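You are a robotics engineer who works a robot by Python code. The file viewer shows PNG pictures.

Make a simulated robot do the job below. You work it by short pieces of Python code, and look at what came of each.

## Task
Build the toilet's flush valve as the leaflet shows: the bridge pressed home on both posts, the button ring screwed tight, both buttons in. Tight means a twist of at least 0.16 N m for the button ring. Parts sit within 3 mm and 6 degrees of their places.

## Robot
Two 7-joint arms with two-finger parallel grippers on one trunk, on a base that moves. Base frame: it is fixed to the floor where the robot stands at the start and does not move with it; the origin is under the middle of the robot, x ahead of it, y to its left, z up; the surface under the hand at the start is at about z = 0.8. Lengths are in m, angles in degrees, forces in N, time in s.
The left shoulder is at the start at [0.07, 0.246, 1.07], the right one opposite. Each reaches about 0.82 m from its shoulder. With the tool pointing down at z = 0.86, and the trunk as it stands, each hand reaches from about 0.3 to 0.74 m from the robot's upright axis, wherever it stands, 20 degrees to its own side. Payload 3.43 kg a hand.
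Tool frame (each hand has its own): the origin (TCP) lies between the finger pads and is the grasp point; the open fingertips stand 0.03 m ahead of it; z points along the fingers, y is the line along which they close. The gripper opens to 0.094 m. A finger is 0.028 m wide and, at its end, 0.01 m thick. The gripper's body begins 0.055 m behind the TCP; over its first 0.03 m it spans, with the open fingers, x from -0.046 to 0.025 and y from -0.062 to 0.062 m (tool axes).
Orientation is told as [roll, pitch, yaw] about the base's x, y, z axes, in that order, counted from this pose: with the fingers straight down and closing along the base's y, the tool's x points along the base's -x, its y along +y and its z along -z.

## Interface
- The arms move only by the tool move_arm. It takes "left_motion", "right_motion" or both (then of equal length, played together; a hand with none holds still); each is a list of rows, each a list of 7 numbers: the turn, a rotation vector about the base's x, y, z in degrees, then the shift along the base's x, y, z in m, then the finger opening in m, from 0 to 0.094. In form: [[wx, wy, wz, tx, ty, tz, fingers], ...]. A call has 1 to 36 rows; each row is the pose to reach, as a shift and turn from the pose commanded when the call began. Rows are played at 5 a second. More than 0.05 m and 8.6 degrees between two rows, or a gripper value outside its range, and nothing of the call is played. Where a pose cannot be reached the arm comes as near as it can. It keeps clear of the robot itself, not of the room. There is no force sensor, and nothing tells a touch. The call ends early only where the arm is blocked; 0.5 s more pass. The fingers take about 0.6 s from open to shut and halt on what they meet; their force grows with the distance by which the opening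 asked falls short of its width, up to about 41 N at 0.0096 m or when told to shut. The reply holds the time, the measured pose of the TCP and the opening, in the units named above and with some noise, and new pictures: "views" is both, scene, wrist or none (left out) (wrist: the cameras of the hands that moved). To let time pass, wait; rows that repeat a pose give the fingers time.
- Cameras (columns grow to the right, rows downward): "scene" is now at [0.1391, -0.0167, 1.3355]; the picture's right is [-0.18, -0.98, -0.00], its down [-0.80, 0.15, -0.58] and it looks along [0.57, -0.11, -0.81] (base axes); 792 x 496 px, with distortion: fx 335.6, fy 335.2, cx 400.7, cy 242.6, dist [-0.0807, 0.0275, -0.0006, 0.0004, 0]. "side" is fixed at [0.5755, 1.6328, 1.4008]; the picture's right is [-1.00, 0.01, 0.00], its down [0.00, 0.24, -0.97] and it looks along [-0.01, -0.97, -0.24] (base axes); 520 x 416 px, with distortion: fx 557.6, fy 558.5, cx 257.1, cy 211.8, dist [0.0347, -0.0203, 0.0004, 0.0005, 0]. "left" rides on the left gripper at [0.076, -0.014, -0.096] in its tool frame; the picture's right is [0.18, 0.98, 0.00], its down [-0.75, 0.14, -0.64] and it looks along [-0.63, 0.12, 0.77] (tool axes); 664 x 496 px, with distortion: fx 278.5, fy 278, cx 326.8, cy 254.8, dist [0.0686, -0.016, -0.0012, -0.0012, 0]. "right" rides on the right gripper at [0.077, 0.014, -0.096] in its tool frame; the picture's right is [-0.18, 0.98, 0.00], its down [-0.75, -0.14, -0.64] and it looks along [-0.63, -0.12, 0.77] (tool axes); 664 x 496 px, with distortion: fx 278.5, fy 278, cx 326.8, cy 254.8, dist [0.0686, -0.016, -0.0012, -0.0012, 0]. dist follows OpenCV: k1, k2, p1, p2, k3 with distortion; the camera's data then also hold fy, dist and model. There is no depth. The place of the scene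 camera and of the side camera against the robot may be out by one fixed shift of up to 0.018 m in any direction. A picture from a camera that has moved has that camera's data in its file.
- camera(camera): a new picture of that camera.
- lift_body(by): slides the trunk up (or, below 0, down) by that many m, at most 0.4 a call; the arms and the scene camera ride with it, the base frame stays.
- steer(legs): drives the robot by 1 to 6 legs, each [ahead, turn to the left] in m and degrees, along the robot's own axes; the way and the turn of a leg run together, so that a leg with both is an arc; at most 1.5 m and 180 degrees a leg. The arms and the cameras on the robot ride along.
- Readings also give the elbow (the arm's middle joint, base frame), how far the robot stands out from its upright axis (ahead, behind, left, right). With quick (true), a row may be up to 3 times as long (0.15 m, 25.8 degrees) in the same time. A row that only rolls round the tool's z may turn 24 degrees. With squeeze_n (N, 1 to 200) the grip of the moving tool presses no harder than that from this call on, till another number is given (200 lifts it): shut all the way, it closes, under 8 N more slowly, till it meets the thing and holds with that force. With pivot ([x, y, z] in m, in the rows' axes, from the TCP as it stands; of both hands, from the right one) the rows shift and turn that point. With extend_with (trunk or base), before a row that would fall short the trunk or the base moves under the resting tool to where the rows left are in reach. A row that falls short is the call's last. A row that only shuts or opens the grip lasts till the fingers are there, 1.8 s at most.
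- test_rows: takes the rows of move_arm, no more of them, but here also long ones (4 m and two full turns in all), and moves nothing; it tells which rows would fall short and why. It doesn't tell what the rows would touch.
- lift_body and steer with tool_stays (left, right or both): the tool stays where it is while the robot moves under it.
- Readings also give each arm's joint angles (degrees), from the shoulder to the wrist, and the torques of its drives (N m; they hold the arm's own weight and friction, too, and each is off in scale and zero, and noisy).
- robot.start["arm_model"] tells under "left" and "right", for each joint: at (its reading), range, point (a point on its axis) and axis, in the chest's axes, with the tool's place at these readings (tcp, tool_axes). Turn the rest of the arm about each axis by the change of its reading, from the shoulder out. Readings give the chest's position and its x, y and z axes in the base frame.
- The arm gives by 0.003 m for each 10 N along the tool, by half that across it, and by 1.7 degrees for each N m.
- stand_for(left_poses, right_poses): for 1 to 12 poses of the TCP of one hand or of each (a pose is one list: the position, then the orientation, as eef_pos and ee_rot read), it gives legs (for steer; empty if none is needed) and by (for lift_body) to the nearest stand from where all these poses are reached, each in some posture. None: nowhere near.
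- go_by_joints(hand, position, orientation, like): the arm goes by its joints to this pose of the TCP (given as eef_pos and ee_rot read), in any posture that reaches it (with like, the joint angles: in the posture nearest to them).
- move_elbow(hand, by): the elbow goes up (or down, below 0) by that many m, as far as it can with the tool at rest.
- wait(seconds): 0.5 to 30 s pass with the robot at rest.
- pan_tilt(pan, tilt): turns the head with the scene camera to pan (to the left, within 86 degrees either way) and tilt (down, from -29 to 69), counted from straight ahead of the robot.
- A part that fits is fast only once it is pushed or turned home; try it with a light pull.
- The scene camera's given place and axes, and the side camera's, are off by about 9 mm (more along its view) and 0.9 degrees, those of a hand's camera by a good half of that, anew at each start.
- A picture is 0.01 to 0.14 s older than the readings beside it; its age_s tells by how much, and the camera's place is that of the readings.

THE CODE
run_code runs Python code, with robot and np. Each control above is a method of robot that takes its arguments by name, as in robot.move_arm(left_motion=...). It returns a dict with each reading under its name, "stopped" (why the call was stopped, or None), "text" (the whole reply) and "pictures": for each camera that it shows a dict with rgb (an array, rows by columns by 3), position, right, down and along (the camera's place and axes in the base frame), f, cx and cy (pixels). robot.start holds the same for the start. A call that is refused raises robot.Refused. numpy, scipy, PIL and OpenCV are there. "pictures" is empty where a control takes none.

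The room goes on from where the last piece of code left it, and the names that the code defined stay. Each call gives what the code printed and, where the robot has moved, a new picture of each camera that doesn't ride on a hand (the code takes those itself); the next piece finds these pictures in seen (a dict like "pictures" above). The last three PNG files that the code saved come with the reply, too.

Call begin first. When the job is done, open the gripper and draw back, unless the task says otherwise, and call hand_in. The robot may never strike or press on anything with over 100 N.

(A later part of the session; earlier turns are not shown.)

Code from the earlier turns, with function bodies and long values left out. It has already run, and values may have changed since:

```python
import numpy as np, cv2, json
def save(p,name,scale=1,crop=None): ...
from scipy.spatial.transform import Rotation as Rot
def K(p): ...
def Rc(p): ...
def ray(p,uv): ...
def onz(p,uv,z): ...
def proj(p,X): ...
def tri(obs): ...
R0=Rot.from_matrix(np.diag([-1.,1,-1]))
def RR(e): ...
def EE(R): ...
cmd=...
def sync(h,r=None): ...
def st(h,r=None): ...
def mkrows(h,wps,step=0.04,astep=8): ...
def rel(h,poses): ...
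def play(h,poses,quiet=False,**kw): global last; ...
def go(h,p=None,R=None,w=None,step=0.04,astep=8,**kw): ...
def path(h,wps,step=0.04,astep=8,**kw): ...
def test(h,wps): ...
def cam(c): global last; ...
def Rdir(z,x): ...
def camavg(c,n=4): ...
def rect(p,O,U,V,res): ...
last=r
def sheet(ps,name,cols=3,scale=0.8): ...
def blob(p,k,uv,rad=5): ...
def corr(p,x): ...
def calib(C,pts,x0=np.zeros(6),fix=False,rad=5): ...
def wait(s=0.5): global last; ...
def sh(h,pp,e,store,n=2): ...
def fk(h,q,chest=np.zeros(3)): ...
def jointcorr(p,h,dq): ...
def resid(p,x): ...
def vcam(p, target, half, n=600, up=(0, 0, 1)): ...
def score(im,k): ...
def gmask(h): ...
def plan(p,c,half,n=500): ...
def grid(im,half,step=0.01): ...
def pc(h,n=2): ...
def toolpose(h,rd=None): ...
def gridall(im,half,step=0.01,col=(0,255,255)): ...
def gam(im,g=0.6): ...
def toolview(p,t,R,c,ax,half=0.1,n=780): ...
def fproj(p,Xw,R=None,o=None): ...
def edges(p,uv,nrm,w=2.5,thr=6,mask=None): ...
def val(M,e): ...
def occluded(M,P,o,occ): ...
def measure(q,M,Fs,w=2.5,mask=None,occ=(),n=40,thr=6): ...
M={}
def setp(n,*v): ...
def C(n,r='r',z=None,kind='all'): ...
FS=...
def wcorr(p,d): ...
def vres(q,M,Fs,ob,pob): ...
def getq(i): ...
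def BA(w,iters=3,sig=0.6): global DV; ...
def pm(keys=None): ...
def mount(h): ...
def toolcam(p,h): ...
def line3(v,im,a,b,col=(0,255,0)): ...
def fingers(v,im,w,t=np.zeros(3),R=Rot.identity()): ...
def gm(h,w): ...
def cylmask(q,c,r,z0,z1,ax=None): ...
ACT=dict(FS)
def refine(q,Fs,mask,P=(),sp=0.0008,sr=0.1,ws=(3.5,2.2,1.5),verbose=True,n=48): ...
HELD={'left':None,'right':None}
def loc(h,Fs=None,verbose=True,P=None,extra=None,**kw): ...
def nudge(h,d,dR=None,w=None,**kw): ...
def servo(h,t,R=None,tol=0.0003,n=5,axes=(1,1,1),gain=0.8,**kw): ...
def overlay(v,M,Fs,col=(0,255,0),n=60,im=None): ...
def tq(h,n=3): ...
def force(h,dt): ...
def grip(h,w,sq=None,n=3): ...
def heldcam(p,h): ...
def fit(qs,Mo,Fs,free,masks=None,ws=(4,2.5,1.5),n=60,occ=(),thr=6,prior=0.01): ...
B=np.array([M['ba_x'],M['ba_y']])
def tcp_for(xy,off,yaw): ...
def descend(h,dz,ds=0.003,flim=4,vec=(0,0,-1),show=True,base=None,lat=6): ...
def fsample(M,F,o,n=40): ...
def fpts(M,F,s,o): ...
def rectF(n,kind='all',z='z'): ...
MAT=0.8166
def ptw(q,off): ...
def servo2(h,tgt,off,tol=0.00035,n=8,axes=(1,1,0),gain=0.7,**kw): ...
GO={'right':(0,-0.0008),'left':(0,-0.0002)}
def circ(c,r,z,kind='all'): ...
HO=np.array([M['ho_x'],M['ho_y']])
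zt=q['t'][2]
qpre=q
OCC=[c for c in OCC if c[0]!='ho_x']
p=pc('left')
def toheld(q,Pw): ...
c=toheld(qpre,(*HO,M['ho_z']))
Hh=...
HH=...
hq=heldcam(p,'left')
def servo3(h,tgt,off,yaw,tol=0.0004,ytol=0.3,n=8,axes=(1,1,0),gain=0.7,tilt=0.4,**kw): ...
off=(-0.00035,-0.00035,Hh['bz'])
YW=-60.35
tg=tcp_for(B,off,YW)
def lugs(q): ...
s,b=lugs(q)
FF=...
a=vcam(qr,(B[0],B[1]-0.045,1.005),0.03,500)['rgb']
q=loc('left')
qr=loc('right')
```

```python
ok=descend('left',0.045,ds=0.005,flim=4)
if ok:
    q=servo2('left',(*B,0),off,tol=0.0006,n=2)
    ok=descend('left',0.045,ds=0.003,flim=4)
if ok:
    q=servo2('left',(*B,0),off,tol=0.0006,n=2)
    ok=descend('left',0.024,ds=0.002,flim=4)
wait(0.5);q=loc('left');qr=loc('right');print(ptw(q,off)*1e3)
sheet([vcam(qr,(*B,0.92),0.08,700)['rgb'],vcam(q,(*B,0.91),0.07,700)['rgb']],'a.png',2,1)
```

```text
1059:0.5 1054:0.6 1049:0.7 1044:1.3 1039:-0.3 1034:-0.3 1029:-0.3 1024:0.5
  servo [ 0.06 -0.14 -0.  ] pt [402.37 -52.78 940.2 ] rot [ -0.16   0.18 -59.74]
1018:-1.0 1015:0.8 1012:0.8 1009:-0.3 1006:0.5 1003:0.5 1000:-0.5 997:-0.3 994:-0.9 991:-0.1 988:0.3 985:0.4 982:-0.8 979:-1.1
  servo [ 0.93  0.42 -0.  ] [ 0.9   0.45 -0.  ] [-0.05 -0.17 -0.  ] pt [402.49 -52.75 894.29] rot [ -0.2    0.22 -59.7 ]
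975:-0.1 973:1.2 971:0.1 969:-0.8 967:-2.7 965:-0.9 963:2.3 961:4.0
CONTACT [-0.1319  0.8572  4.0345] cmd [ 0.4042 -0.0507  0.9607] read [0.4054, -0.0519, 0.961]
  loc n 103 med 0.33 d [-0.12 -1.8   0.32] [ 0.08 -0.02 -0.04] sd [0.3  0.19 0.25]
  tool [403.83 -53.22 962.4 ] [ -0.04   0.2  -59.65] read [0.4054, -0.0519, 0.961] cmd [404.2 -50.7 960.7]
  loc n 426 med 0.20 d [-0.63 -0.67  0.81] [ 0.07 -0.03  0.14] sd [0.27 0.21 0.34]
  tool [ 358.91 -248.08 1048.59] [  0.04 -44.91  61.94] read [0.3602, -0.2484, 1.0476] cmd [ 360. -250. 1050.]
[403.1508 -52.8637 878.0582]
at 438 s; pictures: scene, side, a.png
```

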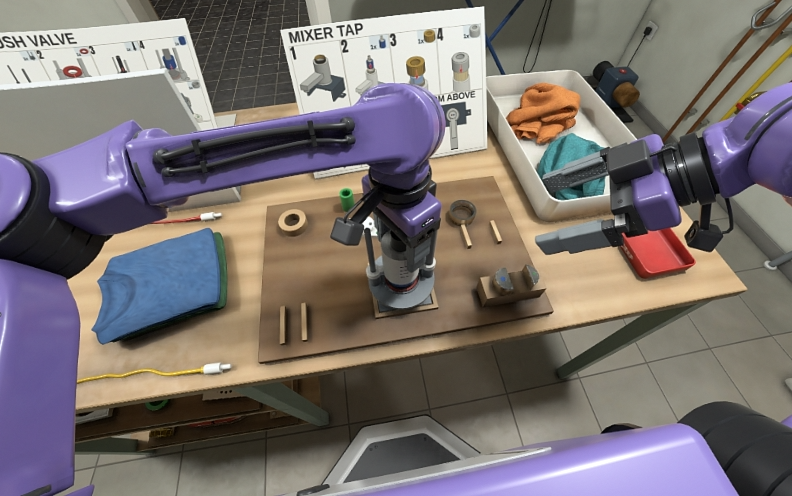

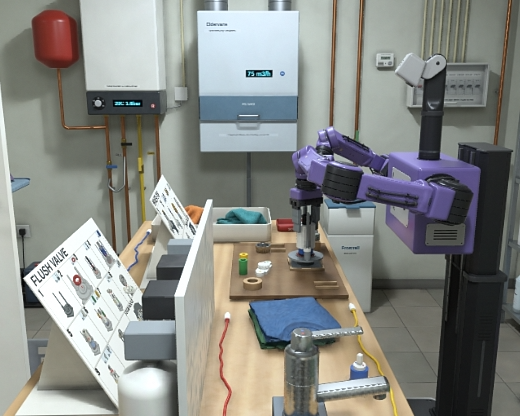

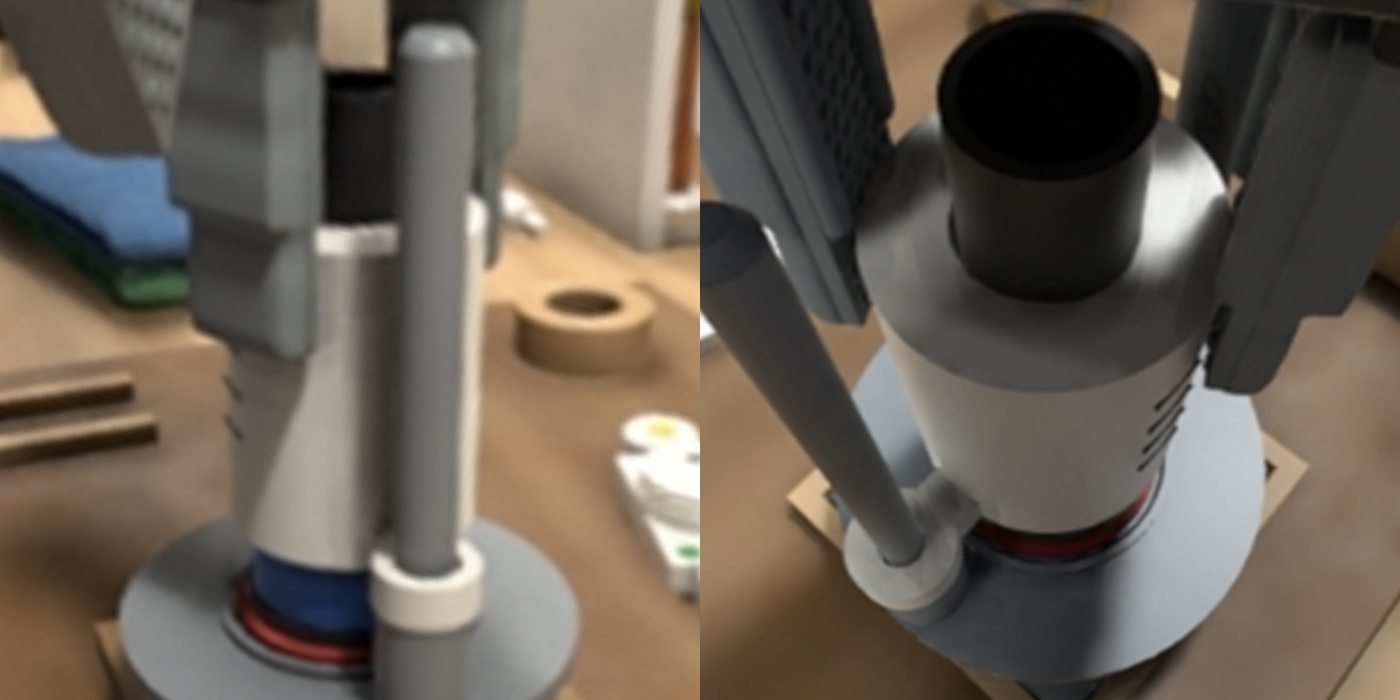

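```python
nudge('left',(0,0,-0.0015));t=tq('left',2);print(force('left',t-descend.ref));q=loc('left');print(ptw(q,off)*1e3)
nudge('left',(0,0,0.0025));grip('left',0.067,None,4);HELD['left']=None;wait(0.5)
nudge('left',(0,0,0.04),step=0.004);nudge('left',(0,0,0.06),step=0.012);wait(0.5)
M.update(ho_x=B[0],ho_y=B[1],ho_z=0.952);OCC.append(('ho_x','ho_y',0.877,0.953,0.030))
ACT['pk']=('l','pk_x','pk_y',0.945,0.995,'pk_r');ACT['pn']=('l','pn_x','pn_y',0.93,0.995,'pn_r')
q=loc('left');qr=loc('right')
fit([q,qr],M,{'a':C('ho',kind='all')},['ho_x','ho_y','ho_z'],occ=OCC)
sheet([overlay(vcam(qr,(*B,0.92),0.08,700),M,{'a':C('ho')}),overlay(vcam(q,(*B,0.91),0.07,700),M,{'a':C('ho')})],'a.png',2,1)
```

```text
[0.4265 1.0217 5.1303]
  loc n 103 med 0.33 d [-0.11 -1.77  0.36] [ 0.09 -0.02 -0.04] sd [0.29 0.18 0.25]
  tool [403.76 -53.28 962.39] [  0.01   0.17 -59.64] read [0.4053, -0.0519, 0.961] cmd [404.2 -50.7 959.2]
[403.1655 -52.921  878.046 ]
width 0.0669
  loc n 253 med 0.14 d [-1.26 -1.29  1.01] [ 0.1  -0.06  0.05] sd [0.28 0.25 0.29]
  tool [ 402.88  -53.77 1062.16] [ -0.1    0.21 -59.68] read [0.4031, -0.0528, 1.0603] cmd [ 404.2  -50.7 1061.7]
  loc n 431 med 0.18 d [-0.54 -0.61  0.78] [ 0.08 -0.    0.14] sd [0.25 0.2  0.34]
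  tool [ 359.28 -248.22 1048.44] [  0.1 -44.9  61.9] read [0.3605, -0.2485, 1.0474] cmd [ 360. -250. 1050.]
  fit n 80 med 0.09 {'ho_x': '403.04(0.11)', 'ho_y': '-52.61(0.12)', 'ho_z': '953.23(0.20)'}
at 446 s; pictures: scene, side, a.png
```

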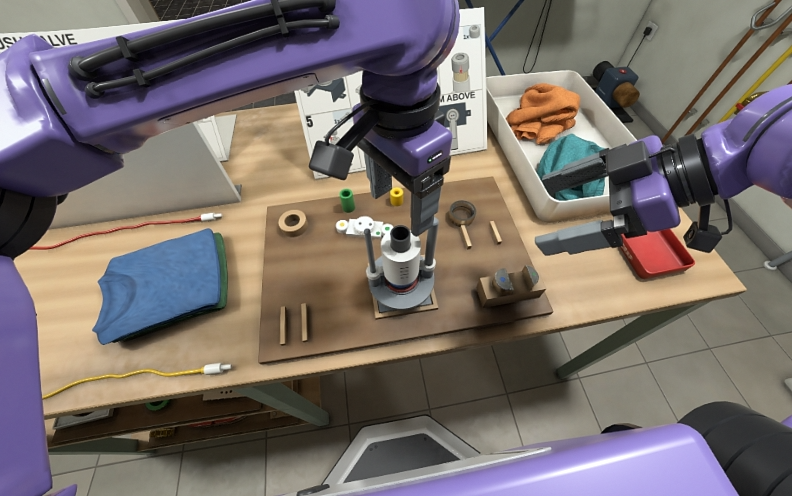

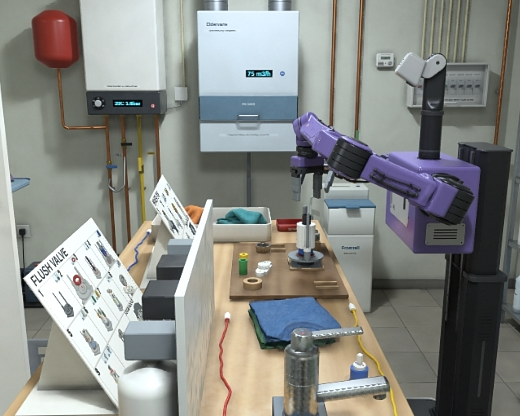

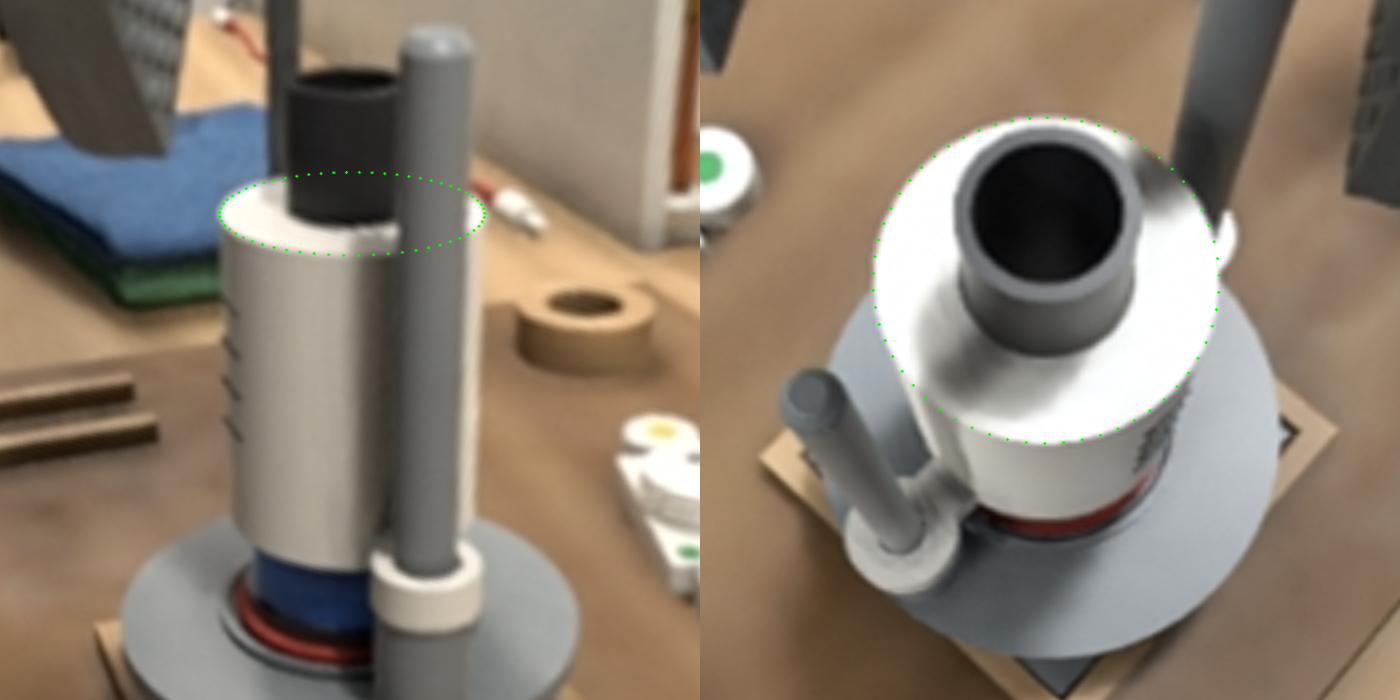

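```python
go('left',(0.38,0.20,1.10),(0,-20,-62),w=0.094,step=0.02)
GR=np.array([M['gr_x'],M['gr_y']]);YE=np.array([M['ye_x'],M['ye_y']])
test('right',[((0.50,-0.18,1.08),(0,0,50)),((*GR,1.0),(0,0,40)),((*GR,0.875),(0,0,40))])
test('left',[((0.50,0.10,1.08),(0,0,-40)),((*YE,1.0),(0,0,-40)),((*YE,0.865),(0,0,-40))])
```

```text
left t 449.4 pos [0.3821, 0.1973, 1.0996] rot [0.0, -19.5, -61.9] w 0.0935 err mm [ 2.1 -2.7 -0.4] stop None
every row is in reach
left hand would fall short: row 5 (row 5: joint 2 at its end (1 is at the shoulder); short by 0.006 m and 0.0 degrees; another posture of the arm reaches the last pose; with extend_with the robot looks for a place from which the rows are in reach)
at 449 s; pictures: scene, side
```

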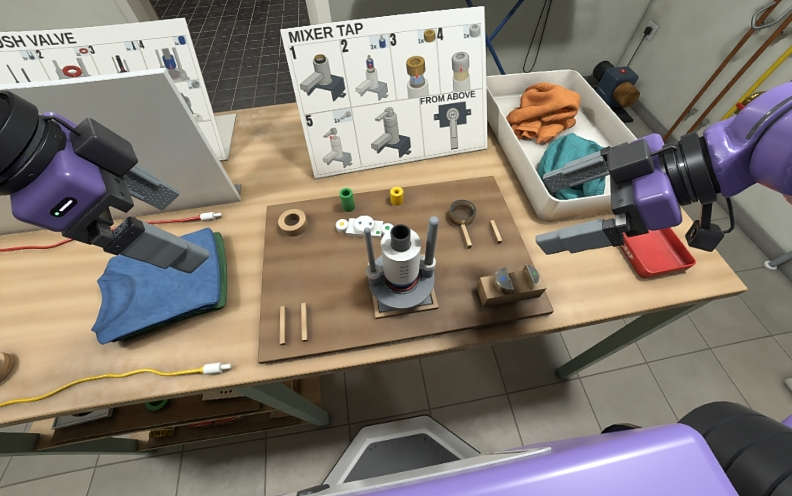

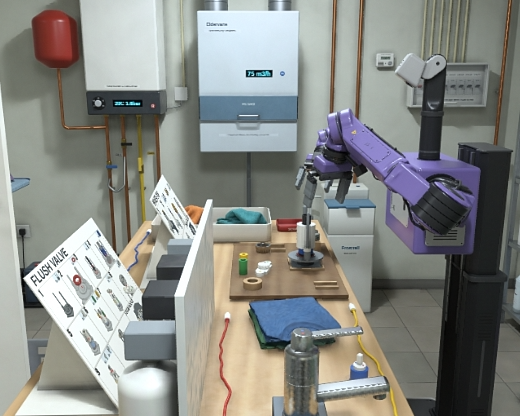

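```python
last=robot.lift_body(by=0.08);wait(1);sync('left');sync('right');st('left');st('right')
def gap(h,top=1.0015):
    t,R=toolpose(h);w=t-R.apply((0,0,0.19));e=np.array(last[h+'_elbow']);S=np.linspace(e,w,40)
    return round(min(np.linalg.norm(S-(*pp,top),axis=1).min() for pp in (B,B+(0,0.045),B-(0,0.045))),3),last[h+'_elbow']
path('right',[((0.48,-0.18,1.10),(0,0,50)),((0.58,-0.02,1.05),(0,0,40))],step=0.025)
go('right',(*GR,0.96),(0,0,40),w=0.042,step=0.012);print(gap('right'))
go('right',(*GR,0.905),step=0.006);print(gap('right'),last['right_joint angles'])
q=servo2('right',(*GR,0.872),(*GO['right'],-0.03),tol=0.0006,axes=(1,1,1),n=3);q=loc('right')
fit(q,M,{k:FS[k] for k in('gr',)},['gr_x','gr_y'],q['mask'])
save(gam(overlay(q,M,ACT)),'a.png',1.5)
```

```text
left t 451.9 pos [0.3806, 0.1976, 1.1792] rot [0.0, -19.5, -61.9] w 0.0935 err mm [0. 0. 0.] stop None
right t 451.9 pos [0.3593, -0.2485, 1.1282] rot [-0.1, -44.9, 62.0] w 0.0942 err mm [0. 0. 0.] stop None
right t 455.5 pos [0.5807, -0.0192, 1.0486] rot [-0.1, -0.3, 40.1] w 0.0942 err mm [ 0.7  0.8 -1.4] stop None
right t 457.9 pos [0.5992, 0.0257, 0.9593] rot [0.1, -0.1, 40.1] w 0.0417 err mm [-1.4  1.1 -0.7] stop None
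(np.float64(0.185), [0.3534, -0.1973, 1.2004])
right t 460.4 pos [0.6, 0.0253, 0.9047] rot [0.1, -0.2, 39.9] w 0.0417 err mm [-0.6  0.7 -0.3] stop None
(np.float64(0.15), [0.3559, -0.1933, 1.1736]) [94.2, -5.2, 64.1, 45.4, -41.8, -88.8, 32.7]
  servo [ 1.18 -0.87 -1.99] [-0.65  0.34 -0.81] [-0.64  0.31 -0.92] [-0.16  0.08  0.01] pt [600.78  24.56 871.99] rot [ 0.14 -0.18 40.11]
  loc n 104 med 0.16 d [0.34 0.49 0.54] [-0.02 -0.06  0.06] sd [0.26 0.25 0.17]
  tool [600.25  25.05 901.97] [ 0.14 -0.18 40.1 ] read [0.6008, 0.0249, 0.9027] cmd [600.5  24.5 902.4]
  fit n 30 med 0.09 {'gr_x': '600.78(0.15)', 'gr_y': '24.73(0.15)'}
at 464 s; pictures: scene, side, a.png
```

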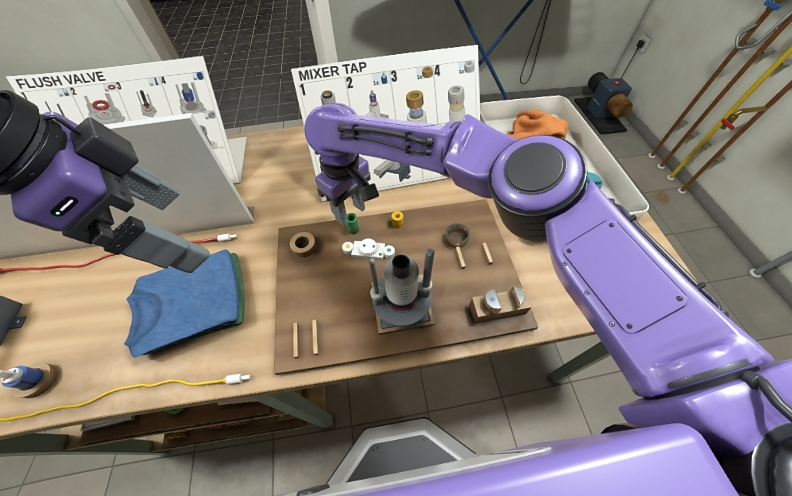

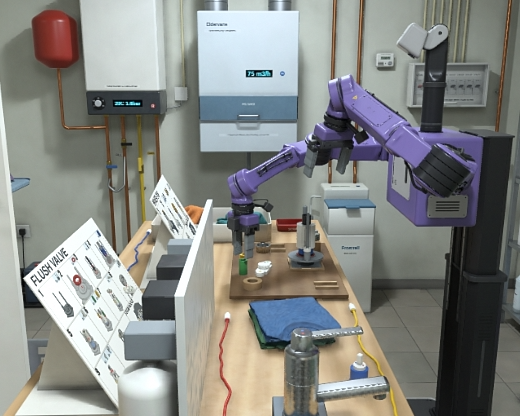

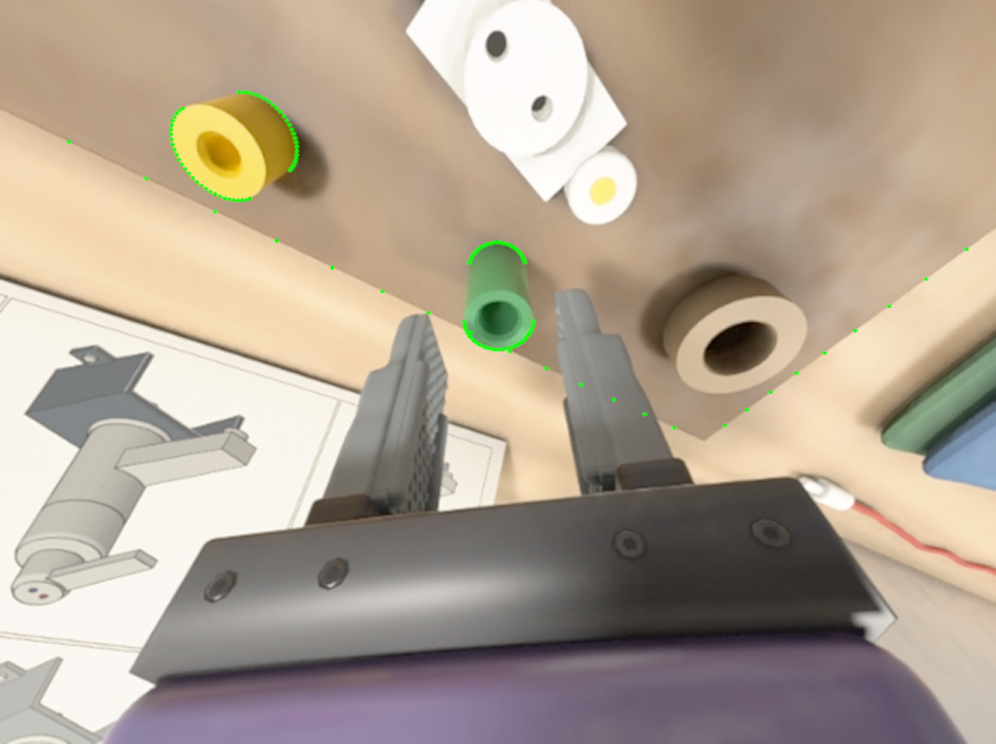

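```python
def pick_cyl(h,n,depth,sq,keys,ri):
    xy=np.array([M[n+'_x'],M[n+'_y']]);q=loc(h,verbose=False)
    nudge(h,(0,0,M[n+'_z']-depth+0.03+0.001-q['t'][2]),step=0.003)
    q=servo2(h,(*xy,M[n+'_z']-depth),(*GO[h],-0.03),tol=0.0007,axes=(1,1,1),n=4);zt=q['t'][2]
    for k in keys: ACT.pop(k,None)
    grip(h,0.0,sq,6)
    nudge(h,(0,0,0.015),step=0.004);nudge(h,(0,0,0.05),step=0.012);wait(0.5);p=pc(h);print(last[h+'_width'])
    Hf={'x':0,'y':GO[h][1],'z':M[n+'_z']-zt,'r':M[n+'_r'],'bx':0,'by':GO[h][1],'bz':MAT-zt,'z1':-0.031}
    F={'a':('c','x','y','z','r','all'),'f':('c','bx','by','bz','r','near')}
    hq=heldcam(p,h);fit(hq,Hf,F,['x','y','bx','by'],gm(h,last[h+'_width']))
    HELD[h]=cylmask(hq,(Hf['x'],Hf['y']),Hf['r']+0.001,Hf['bz'],Hf['z']+0.001)
    save(overlay(vcam(hq,(0,0,-0.035),0.035,600),Hf,F,n=30),'a.png');return Hf
Hg=pick_cyl('right','gr',0.012,20,['gr','grb'],0.007)
```

```text
servo [ 1.31 -0.18 -1.33] [-0.02  0.06 -0.22] pt [600.8   24.67 849.89] rot [ 0.12 -0.15 40.11]
width 0.0248
0.0248
  fit n 44 med 0.10 {'x': '0.76(0.14)', 'y': '-1.22(0.36)', 'bx': '0.77(0.13)', 'by': '-1.25(0.19)'}
at 473 s; pictures: scene, side, a.png
```

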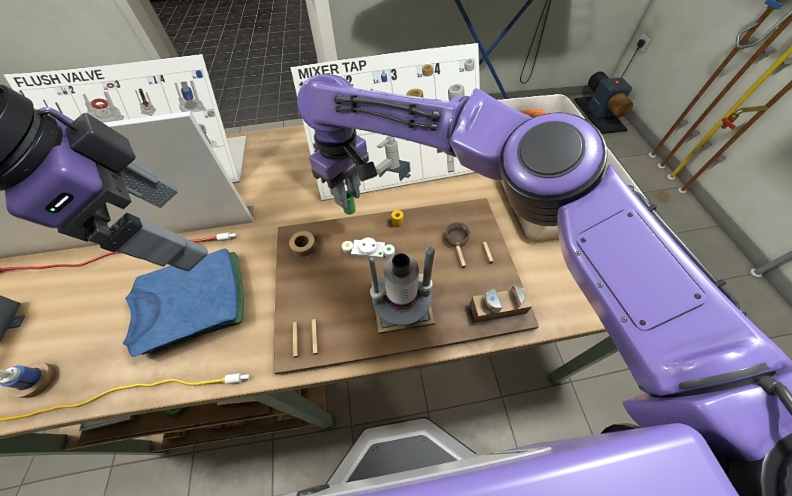

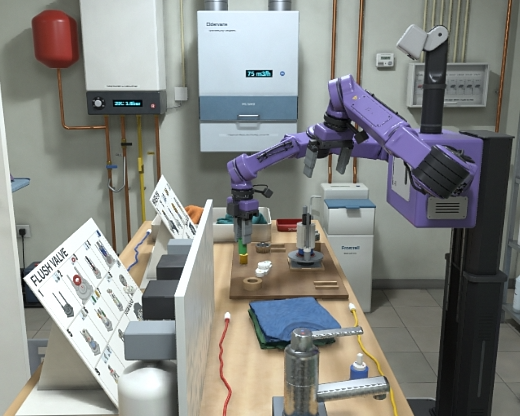

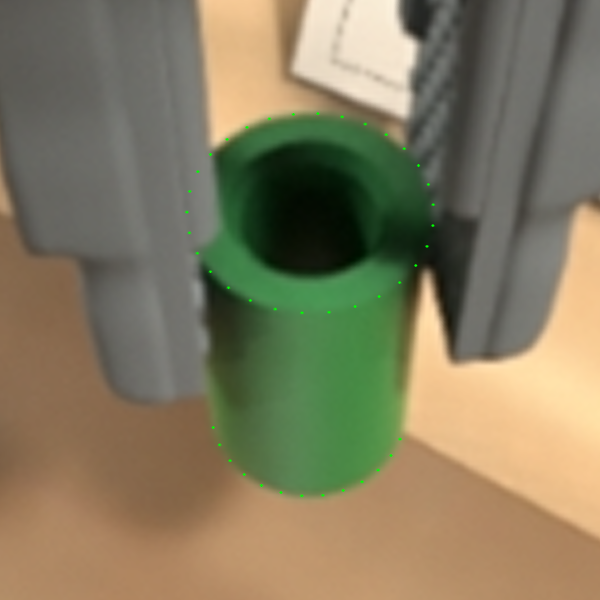

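```python
PK=np.array([M['pk_x'],M['pk_y']]);PN=np.array([M['pn_x'],M['pn_y']])
off=((Hg['x']+Hg['bx'])/2,(Hg['y']+Hg['by'])/2,Hg['bz']);tg=tcp_for(PK,off,90)
go('right',(0.56,-0.04,1.10),(0,0,60),step=0.02);go('right',(*tg,1.10),(0,0,90),step=0.015)
go('left',(0.35,0.12,1.07),(0,-45,-60),step=0.015)
go('right',(*tg,1.075),step=0.004)
q=servo2('right',(*PK,1.007),off,axes=(1,1,1),tol=0.0005,n=6);ql=loc('left')
c=ptw(q,off);FF={'a':circ(c,Hg['r'],c[2],'near'),'pk':circ(PK,0.0066,0.999,'near')}
sheet([overlay(vcam(ql,(*PK,1.01),0.035,700),M,FF,n=30),overlay(vcam(q,(*PK,1.01),0.035,700),M,FF,n=30)],'a.png',2,1)
```

```text
right t 475.7 pos [0.5632, -0.0395, 1.0984] rot [0.2, -0.1, 60.0] w 0.0248 err mm [ 3.2  0.5 -1.6] stop None
right t 478.6 pos [0.4006, -0.098, 1.1004] rot [0.0, 0.0, 90.0] w 0.0248 err mm [-0.6  0.9  0.4] stop None
left t 480.6 pos [0.3615, 0.1435, 1.1032] rot [0.0, -37.3, -60.7] w 0.0935 err mm [11.5 23.5 33.2] stop None
right t 482.5 pos [0.4028, -0.0989, 1.0747] rot [0.2, -0.1, 90.1] w 0.0248 err mm [ 1.6  0.  -0.3] stop None
  servo [ 1.04  0.41 -4.42] [ 0.47 -0.91 -1.71] [-0.43  0.36 -0.45] [0.43 0.06 0.68] [0.39 0.09 0.64] [ 0.08 -0.06 -0.76] [ 0.1  -0.06 -0.72] pt [ 402.34  -98.07 1007.72] rot [ 0.2  -0.06 90.03]
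  loc n 172 med 0.18 d [-0.14 -0.54  0.71] [-0.03 -0.03 -0.  ] sd [0.36 0.4  0.51]
  tool [ 360.36  141.79 1105.75] [ -0.04 -37.36 -60.71] read [0.3616, 0.1435, 1.103] cmd [ 350.  120. 1070.]
at 489 s; pictures: scene, side, a.png
```

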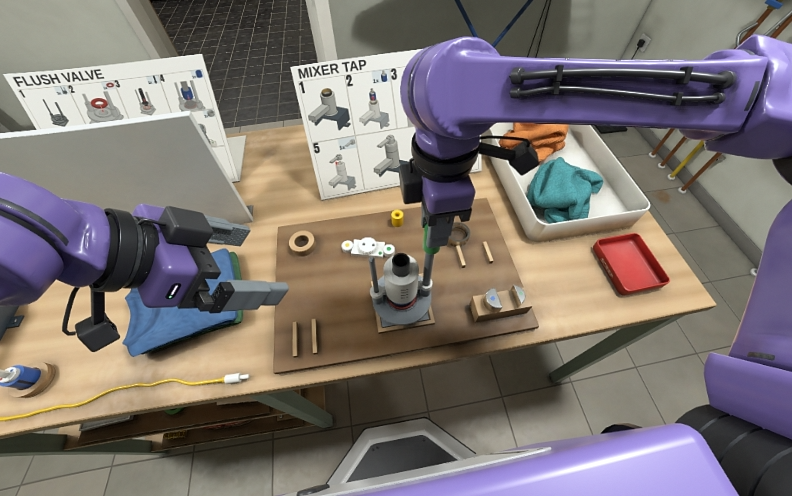

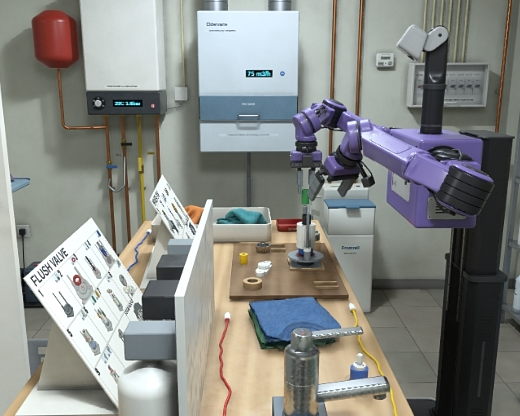

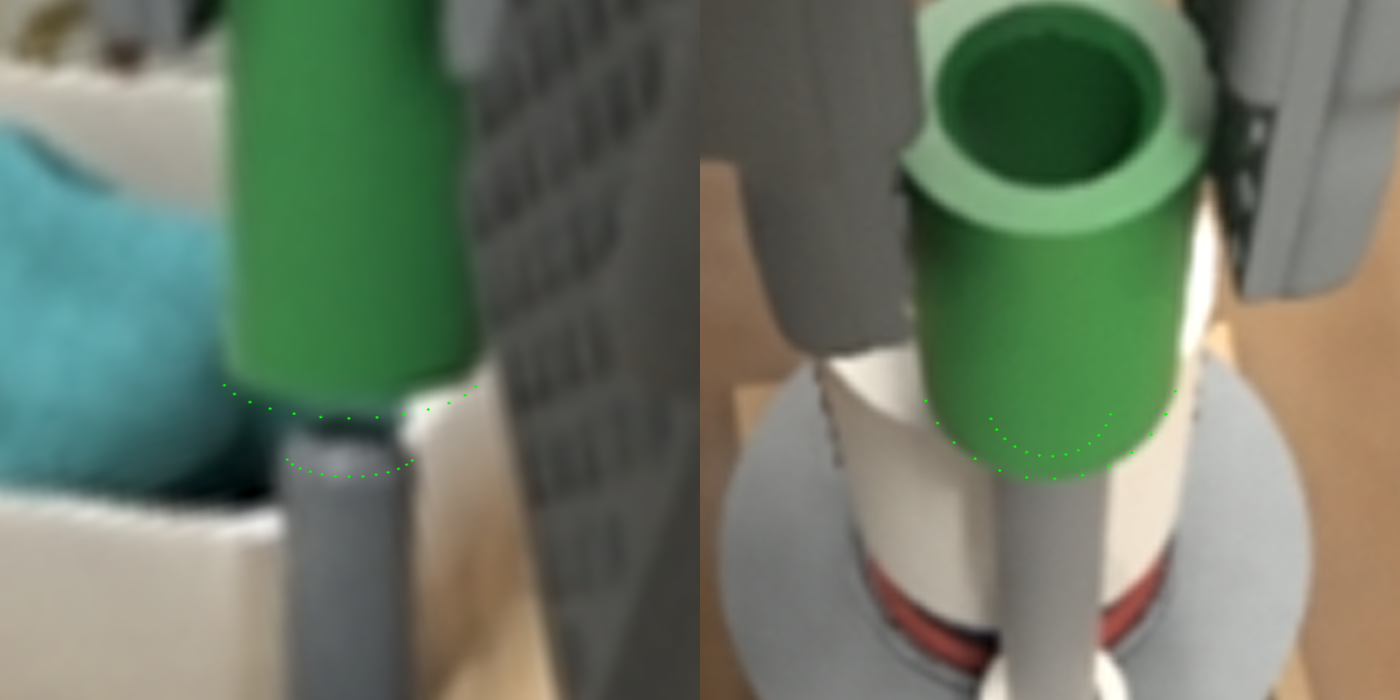

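```python
sync('left')
_play=play
def play(h,poses,quiet=False,**kw):
    r=_play(h,poses,quiet,**kw)
    e=np.linalg.norm(np.array(r[h+'_eef_pos'])-cmd[h]['p']);a=np.degrees((RR(r[h+'_ee_rot'])*cmd[h]['R'].inv()).magnitude())
    if (e>0.012 or a>3) and not play.allow:
        print('SHORT',r['text'][-400:]);sync(h,r);raise RuntimeError('short')
    return r
play.allow=False
def slide_on(h,xy,off,zend):
    ok=descend(h,0.02,ds=0.002,flim=3)
    while ok:
        q=servo2(h,(*xy,0),off,tol=0.0006,n=2);z=ptw(q,off)[2]
        if z-zend<0.016: ok=descend(h,z-zend,ds=0.0015,flim=3);break
        ok=descend(h,min(0.045,z-zend-0.01),ds=0.005,flim=3)
    wait(0.5);q=loc(h);print('ok',ok,'pt',ptw(q,off)*1e3);return q
q=slide_on('right',PK,off,0.886)
save(vcam(q,(*PK,0.91),0.05,700)['rgb'],'a.png')
```

```text
1067:0.5 1065:-0.6 1063:-1.0 1061:-0.9 1059:0.4 1057:0.6 1055:0.2 1053:-1.3 1051:-0.6
  servo [ 0.89  0.1  -0.  ] [ 0.72  0.01 -0.  ] [ 0.1  -0.13 -0.  ] pt [402.34 -98.01 987.25] rot [ 0.13 -0.12 90.01]
1041:-2.8 1036:0.1 1031:-0.4 1026:0.0 1021:-1.0 1016:-0.3 1011:-0.0 1006:0.5
  servo [-1.13 -0.07 -0.  ] [-0.1   0.46 -0.  ] pt [402.54 -98.6  942.55] rot [ 0.11 -0.06 89.98]
996:0.1 991:0.3 986:0.1 981:0.0 976:-3.2 971:-0.2 966:0.6 961:0.3
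  servo [-0.55 -0.1  -0.  ] pt [402.99 -98.03 897.92] rot [ 0.13 -0.08 89.98]
958:0.6 956:0.6 955:0.7 953:0.3 952:0.8 950:5.3
CONTACT [0.863  0.2007 5.2973] cmd [ 0.4029 -0.0989  0.9503] read [0.4022, -0.1003, 0.9512]
  loc n 183 med 0.24 d [ 0.22  0.35 -0.5 ] [0.03 0.   0.03] sd [0.17 0.28 0.22]
  tool [400.43 -99.71 951.94] [ 0.07 -0.1  89.97] read [0.4022, -0.1003, 0.9512] cmd [402.9 -98.9 950.3]
ok False pt [401.5799 -98.8395 888.6444]
at 524 s; pictures: scene, side, a.png
```

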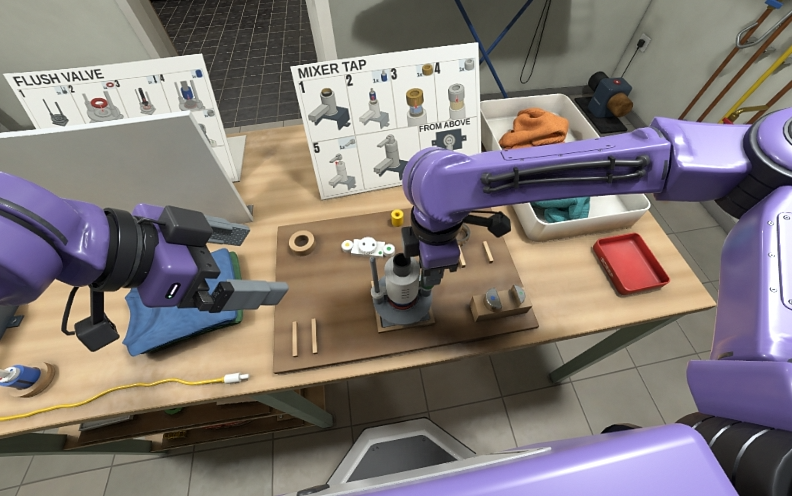

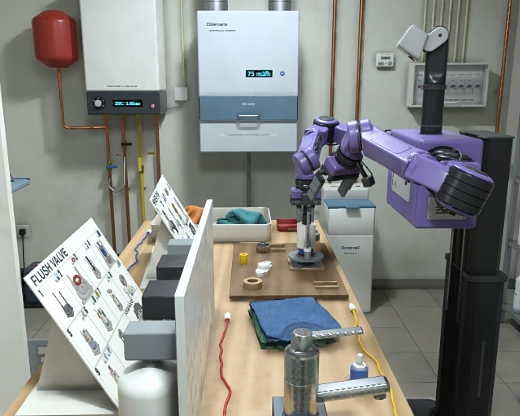

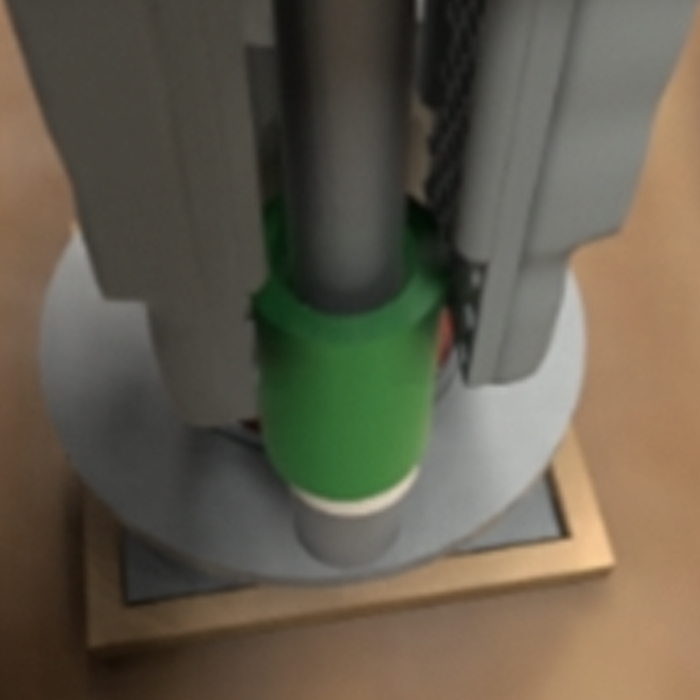

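```python
nudge('right',(0,0,0.0015));grip('right',0.036,None,4);HELD['right']=None
nudge('right',(0,0,0.04),step=0.004);nudge('right',(0,0,0.08),step=0.012);wait(0.5)
OCC.append(('pk_x','pk_y',0.877,0.935,0.015))
go('right',(0.56,-0.09,1.06),(0,0,55),w=0.042,step=0.02);go('right',(*YE,0.95),(0,0,40),step=0.012)
go('right',(*YE,0.892),step=0.006);print(gap('right'))
q=servo2('right',(*YE,0.858),(*GO['right'],-0.03),tol=0.0007,axes=(1,1,1),n=3)
Hy=pick_cyl('right','ye',0.009,20,['ye','yeb'],0.005)
```

```text
width 0.0357
right t 532.3 pos [0.561, -0.0888, 1.0604] rot [0.1, 0.0, 55.1] w 0.0417 err mm [1.  1.2 0.4] stop None
right t 534.8 pos [0.5984, -0.0772, 0.9485] rot [0.2, 0.1, 40.2] w 0.0417 err mm [-1.5 -0.3 -1.5] stop None
right t 537.2 pos [0.5988, -0.077, 0.8921] rot [0.1, 0.1, 40.3] w 0.0417 err mm [-1.1 -0.1  0.1] stop None
(np.float64(0.169), [0.356, -0.2895, 1.1807])
  servo [ 0.56  0.19 -4.04] [ 0.46  0.95 -0.83] [ 0.19 -0.12 -0.78] [-0.91 -0.13  0.41] pt [600.83 -76.8  857.59] rot [ 0.08 -0.09 40.16]
  servo [-0.77 -0.6  -1.53] [ 0.59  0.25 -0.84] [0.22 0.08 0.73] [-0.74  0.24 -0.32] [-0.11 -0.11  0.21] pt [600.03 -76.82 838.09] rot [ 0.12 -0.21 40.23]
width 0.0247
0.0247
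  fit n 45 med 0.16 {'x': '-0.24(0.23)', 'y': '-1.17(0.51)', 'bx': '0.31(0.13)', 'by': '-1.13(0.18)'}
at 554 s; pictures: scene, side, a.png
```

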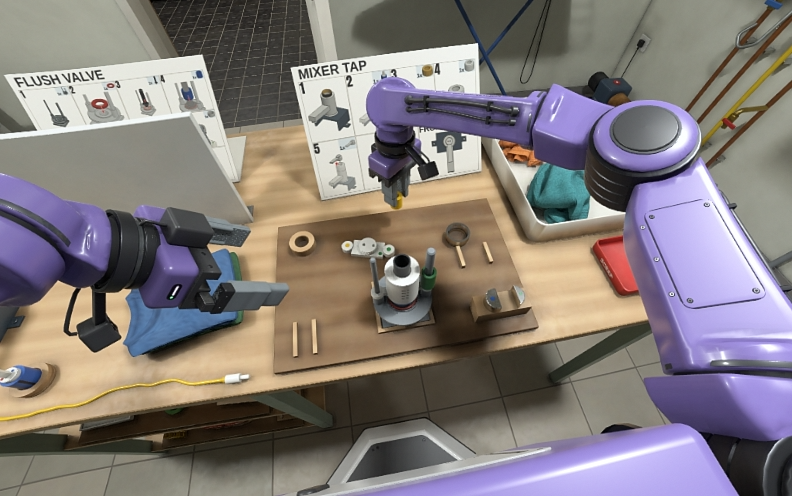

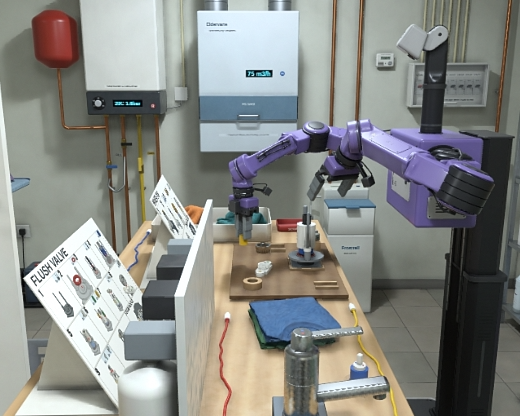

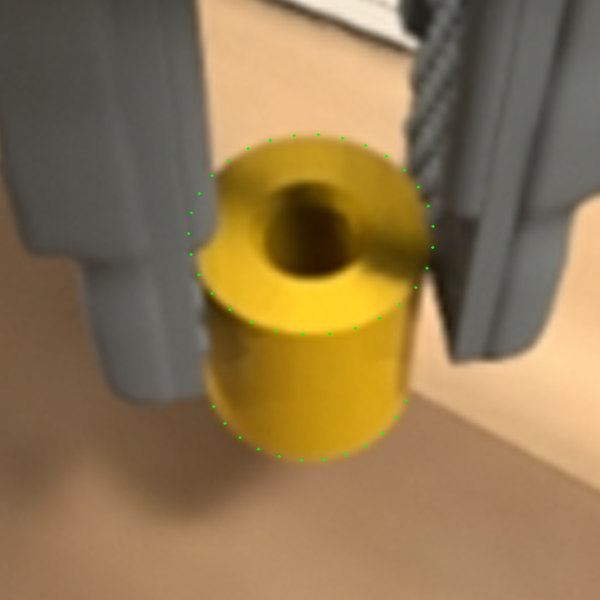

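```python
off=(0.0002,-0.00115,Hy['bz']);tg=tcp_for(PN,off,90)
go('right',(0.56,-0.06,1.09),(0,0,60),step=0.02);go('right',(*tg,1.09),(0,0,90),step=0.015)
go('right',(*tg,1.062),step=0.004)
q=servo2('right',(*PN,1.007),off,axes=(1,1,0),tol=0.0004,n=6);ql=loc('left')
c=ptw(q,off);FF={'a':circ(c,Hy['r'],c[2],'near'),'pk':circ(PN,0.0041,0.999,'near')}
sheet([overlay(vcam(ql,(*PN,1.01),0.03,700),M,FF,n=30),overlay(vcam(q,(*PN,1.01),0.035,700),M,FF,n=30)],'a.png',2,1)
```

```text
right t 556.2 pos [0.5615, -0.058, 1.0907] rot [0.0, -0.1, 59.8] w 0.0247 err mm [1.5 2.  0.7] stop None
right t 559.0 pos [0.4008, -0.0079, 1.0891] rot [-0.2, -0.2, 89.7] w 0.0247 err mm [-0.4  0.2 -0.9] stop None
right t 561.1 pos [0.4011, -0.0083, 1.061] rot [0.0, -0.3, 90.1] w 0.0247 err mm [-0.1 -0.2 -1. ] stop None
  servo [ 1.26 -0.92 -0.  ] [-0.4  -0.48 -0.  ] [-0.45 -0.45 -0.  ] [ 0.41 -0.82 -0.  ] [ 0.4   0.14 -0.  ] [ 0.38  0.12 -0.  ] [ 0.39  0.12 -0.  ] pt [ 401.92   -8.06 1011.46] rot [ 0.08 -0.2  90.21]
  loc n 137 med 0.26 d [ 1.12 -0.21  0.24] [-0.04  0.04 -0.05] sd [0.41 0.44 0.56]
  tool [ 361.6   142.15 1105.23] [ -0.12 -37.35 -60.7 ] read [0.3616, 0.1435, 1.103] cmd [ 361.6  143.5 1103. ]
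at 567 s; pictures: scene, side, a.png
```

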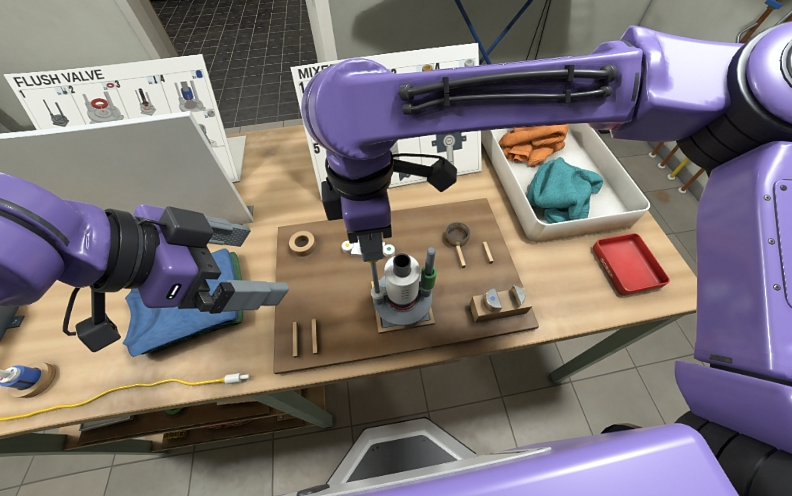

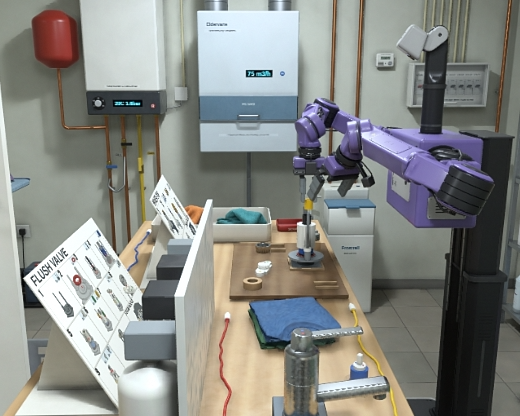

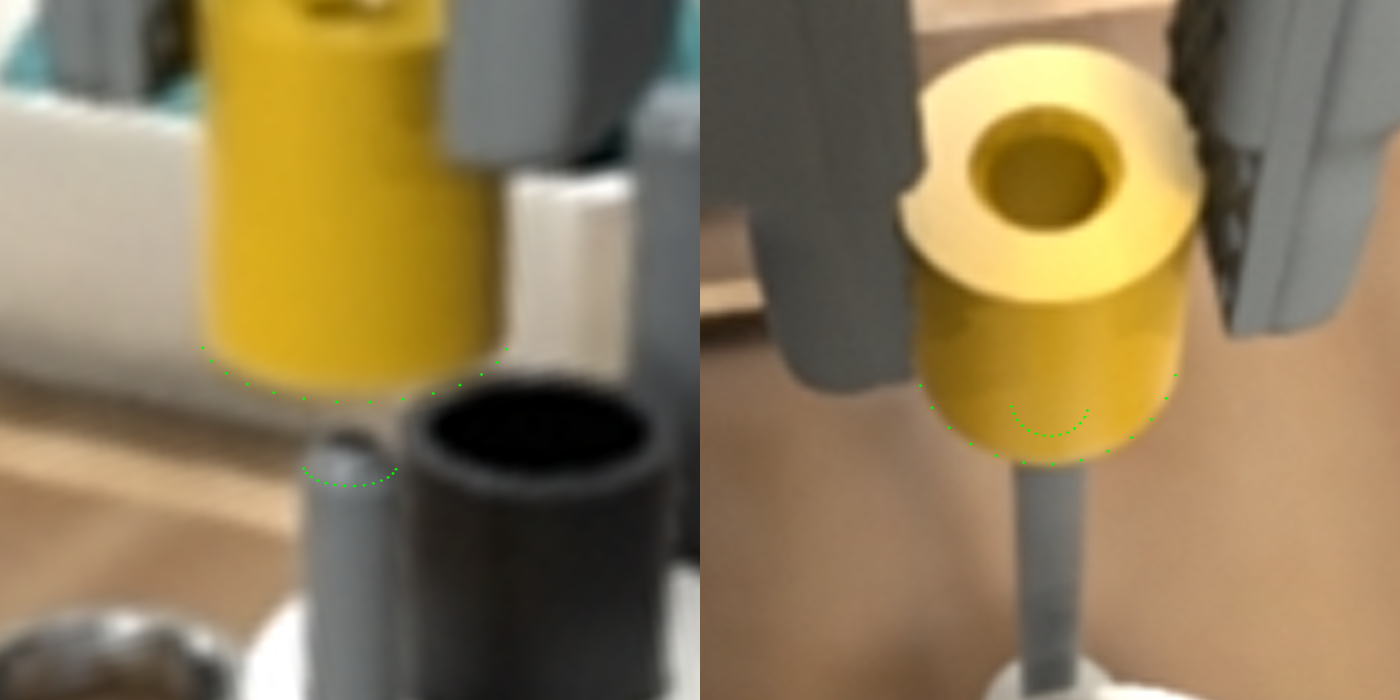

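```python
q=slide_on('right',PN,off,0.897);ql=loc('left')
sheet([vcam(ql,(*PN,0.95),0.09,700)['rgb'],gam(q['rgb'])[:496,84:580].repeat(1,0).copy()[np.linspace(0,495,700).astype(int)][:,np.linspace(0,495,700).astype(int)]],'a.png',2,1)
```

```text
1058:0.0 1056:0.5 1054:-0.1 1052:-0.1 1050:0.7 1048:-0.3 1046:-1.8 1044:0.1 1042:-0.7
  servo [-0.08  0.81 -0.  ] [-0.13  0.75 -0.  ] [-0.1   0.69 -0.  ] pt [402.42  -8.63 991.77] rot [ 0.06 -0.2  90.16]
1032:-0.2 1027:-1.0 1022:-0.4 1017:0.3 1012:0.1 1007:-0.7 1002:-1.0 997:-0.5
  servo [ 0.72  1.62 -0.  ] [ 0.18 -0.14 -0.  ] pt [402.13  -7.8  944.67] rot [ 0.04 -0.16 90.22]
987:-0.8 982:-1.5 977:-0.2 972:0.2 967:0.8 962:-0.1 959:-0.2
  servo [-0.45  0.16 -0.  ] pt [402.77  -8.1  908.03] rot [-0.01 -0.14 90.21]
956:0.3 955:0.8 953:0.3 952:-1.2 950:0.3 949:0.0 948:-2.6
  loc n 72 med 0.13 d [-0.93  0.12 -0.01] [ 0.02 -0.01  0.1 ] sd [0.15 0.07 0.23]
  tool [401.86  -8.1  948.84] [-0.   -0.09 90.23] read [0.4043, -0.0085, 0.9481] cmd [402.7  -7.6 948.3]
ok True pt [403.0097  -7.8166 897.3435]
  loc n 108 med 0.18 d [ 0.17 -0.57  0.32] [-0.02 -0.03 -0.02] sd [0.4  0.42 0.52]
  tool [ 360.64  141.84 1105.26] [ -0.04 -37.36 -60.73] read [0.3615, 0.1436, 1.103] cmd [ 361.6  143.5 1103. ]
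at 601 s; pictures: scene, side, a.png
```

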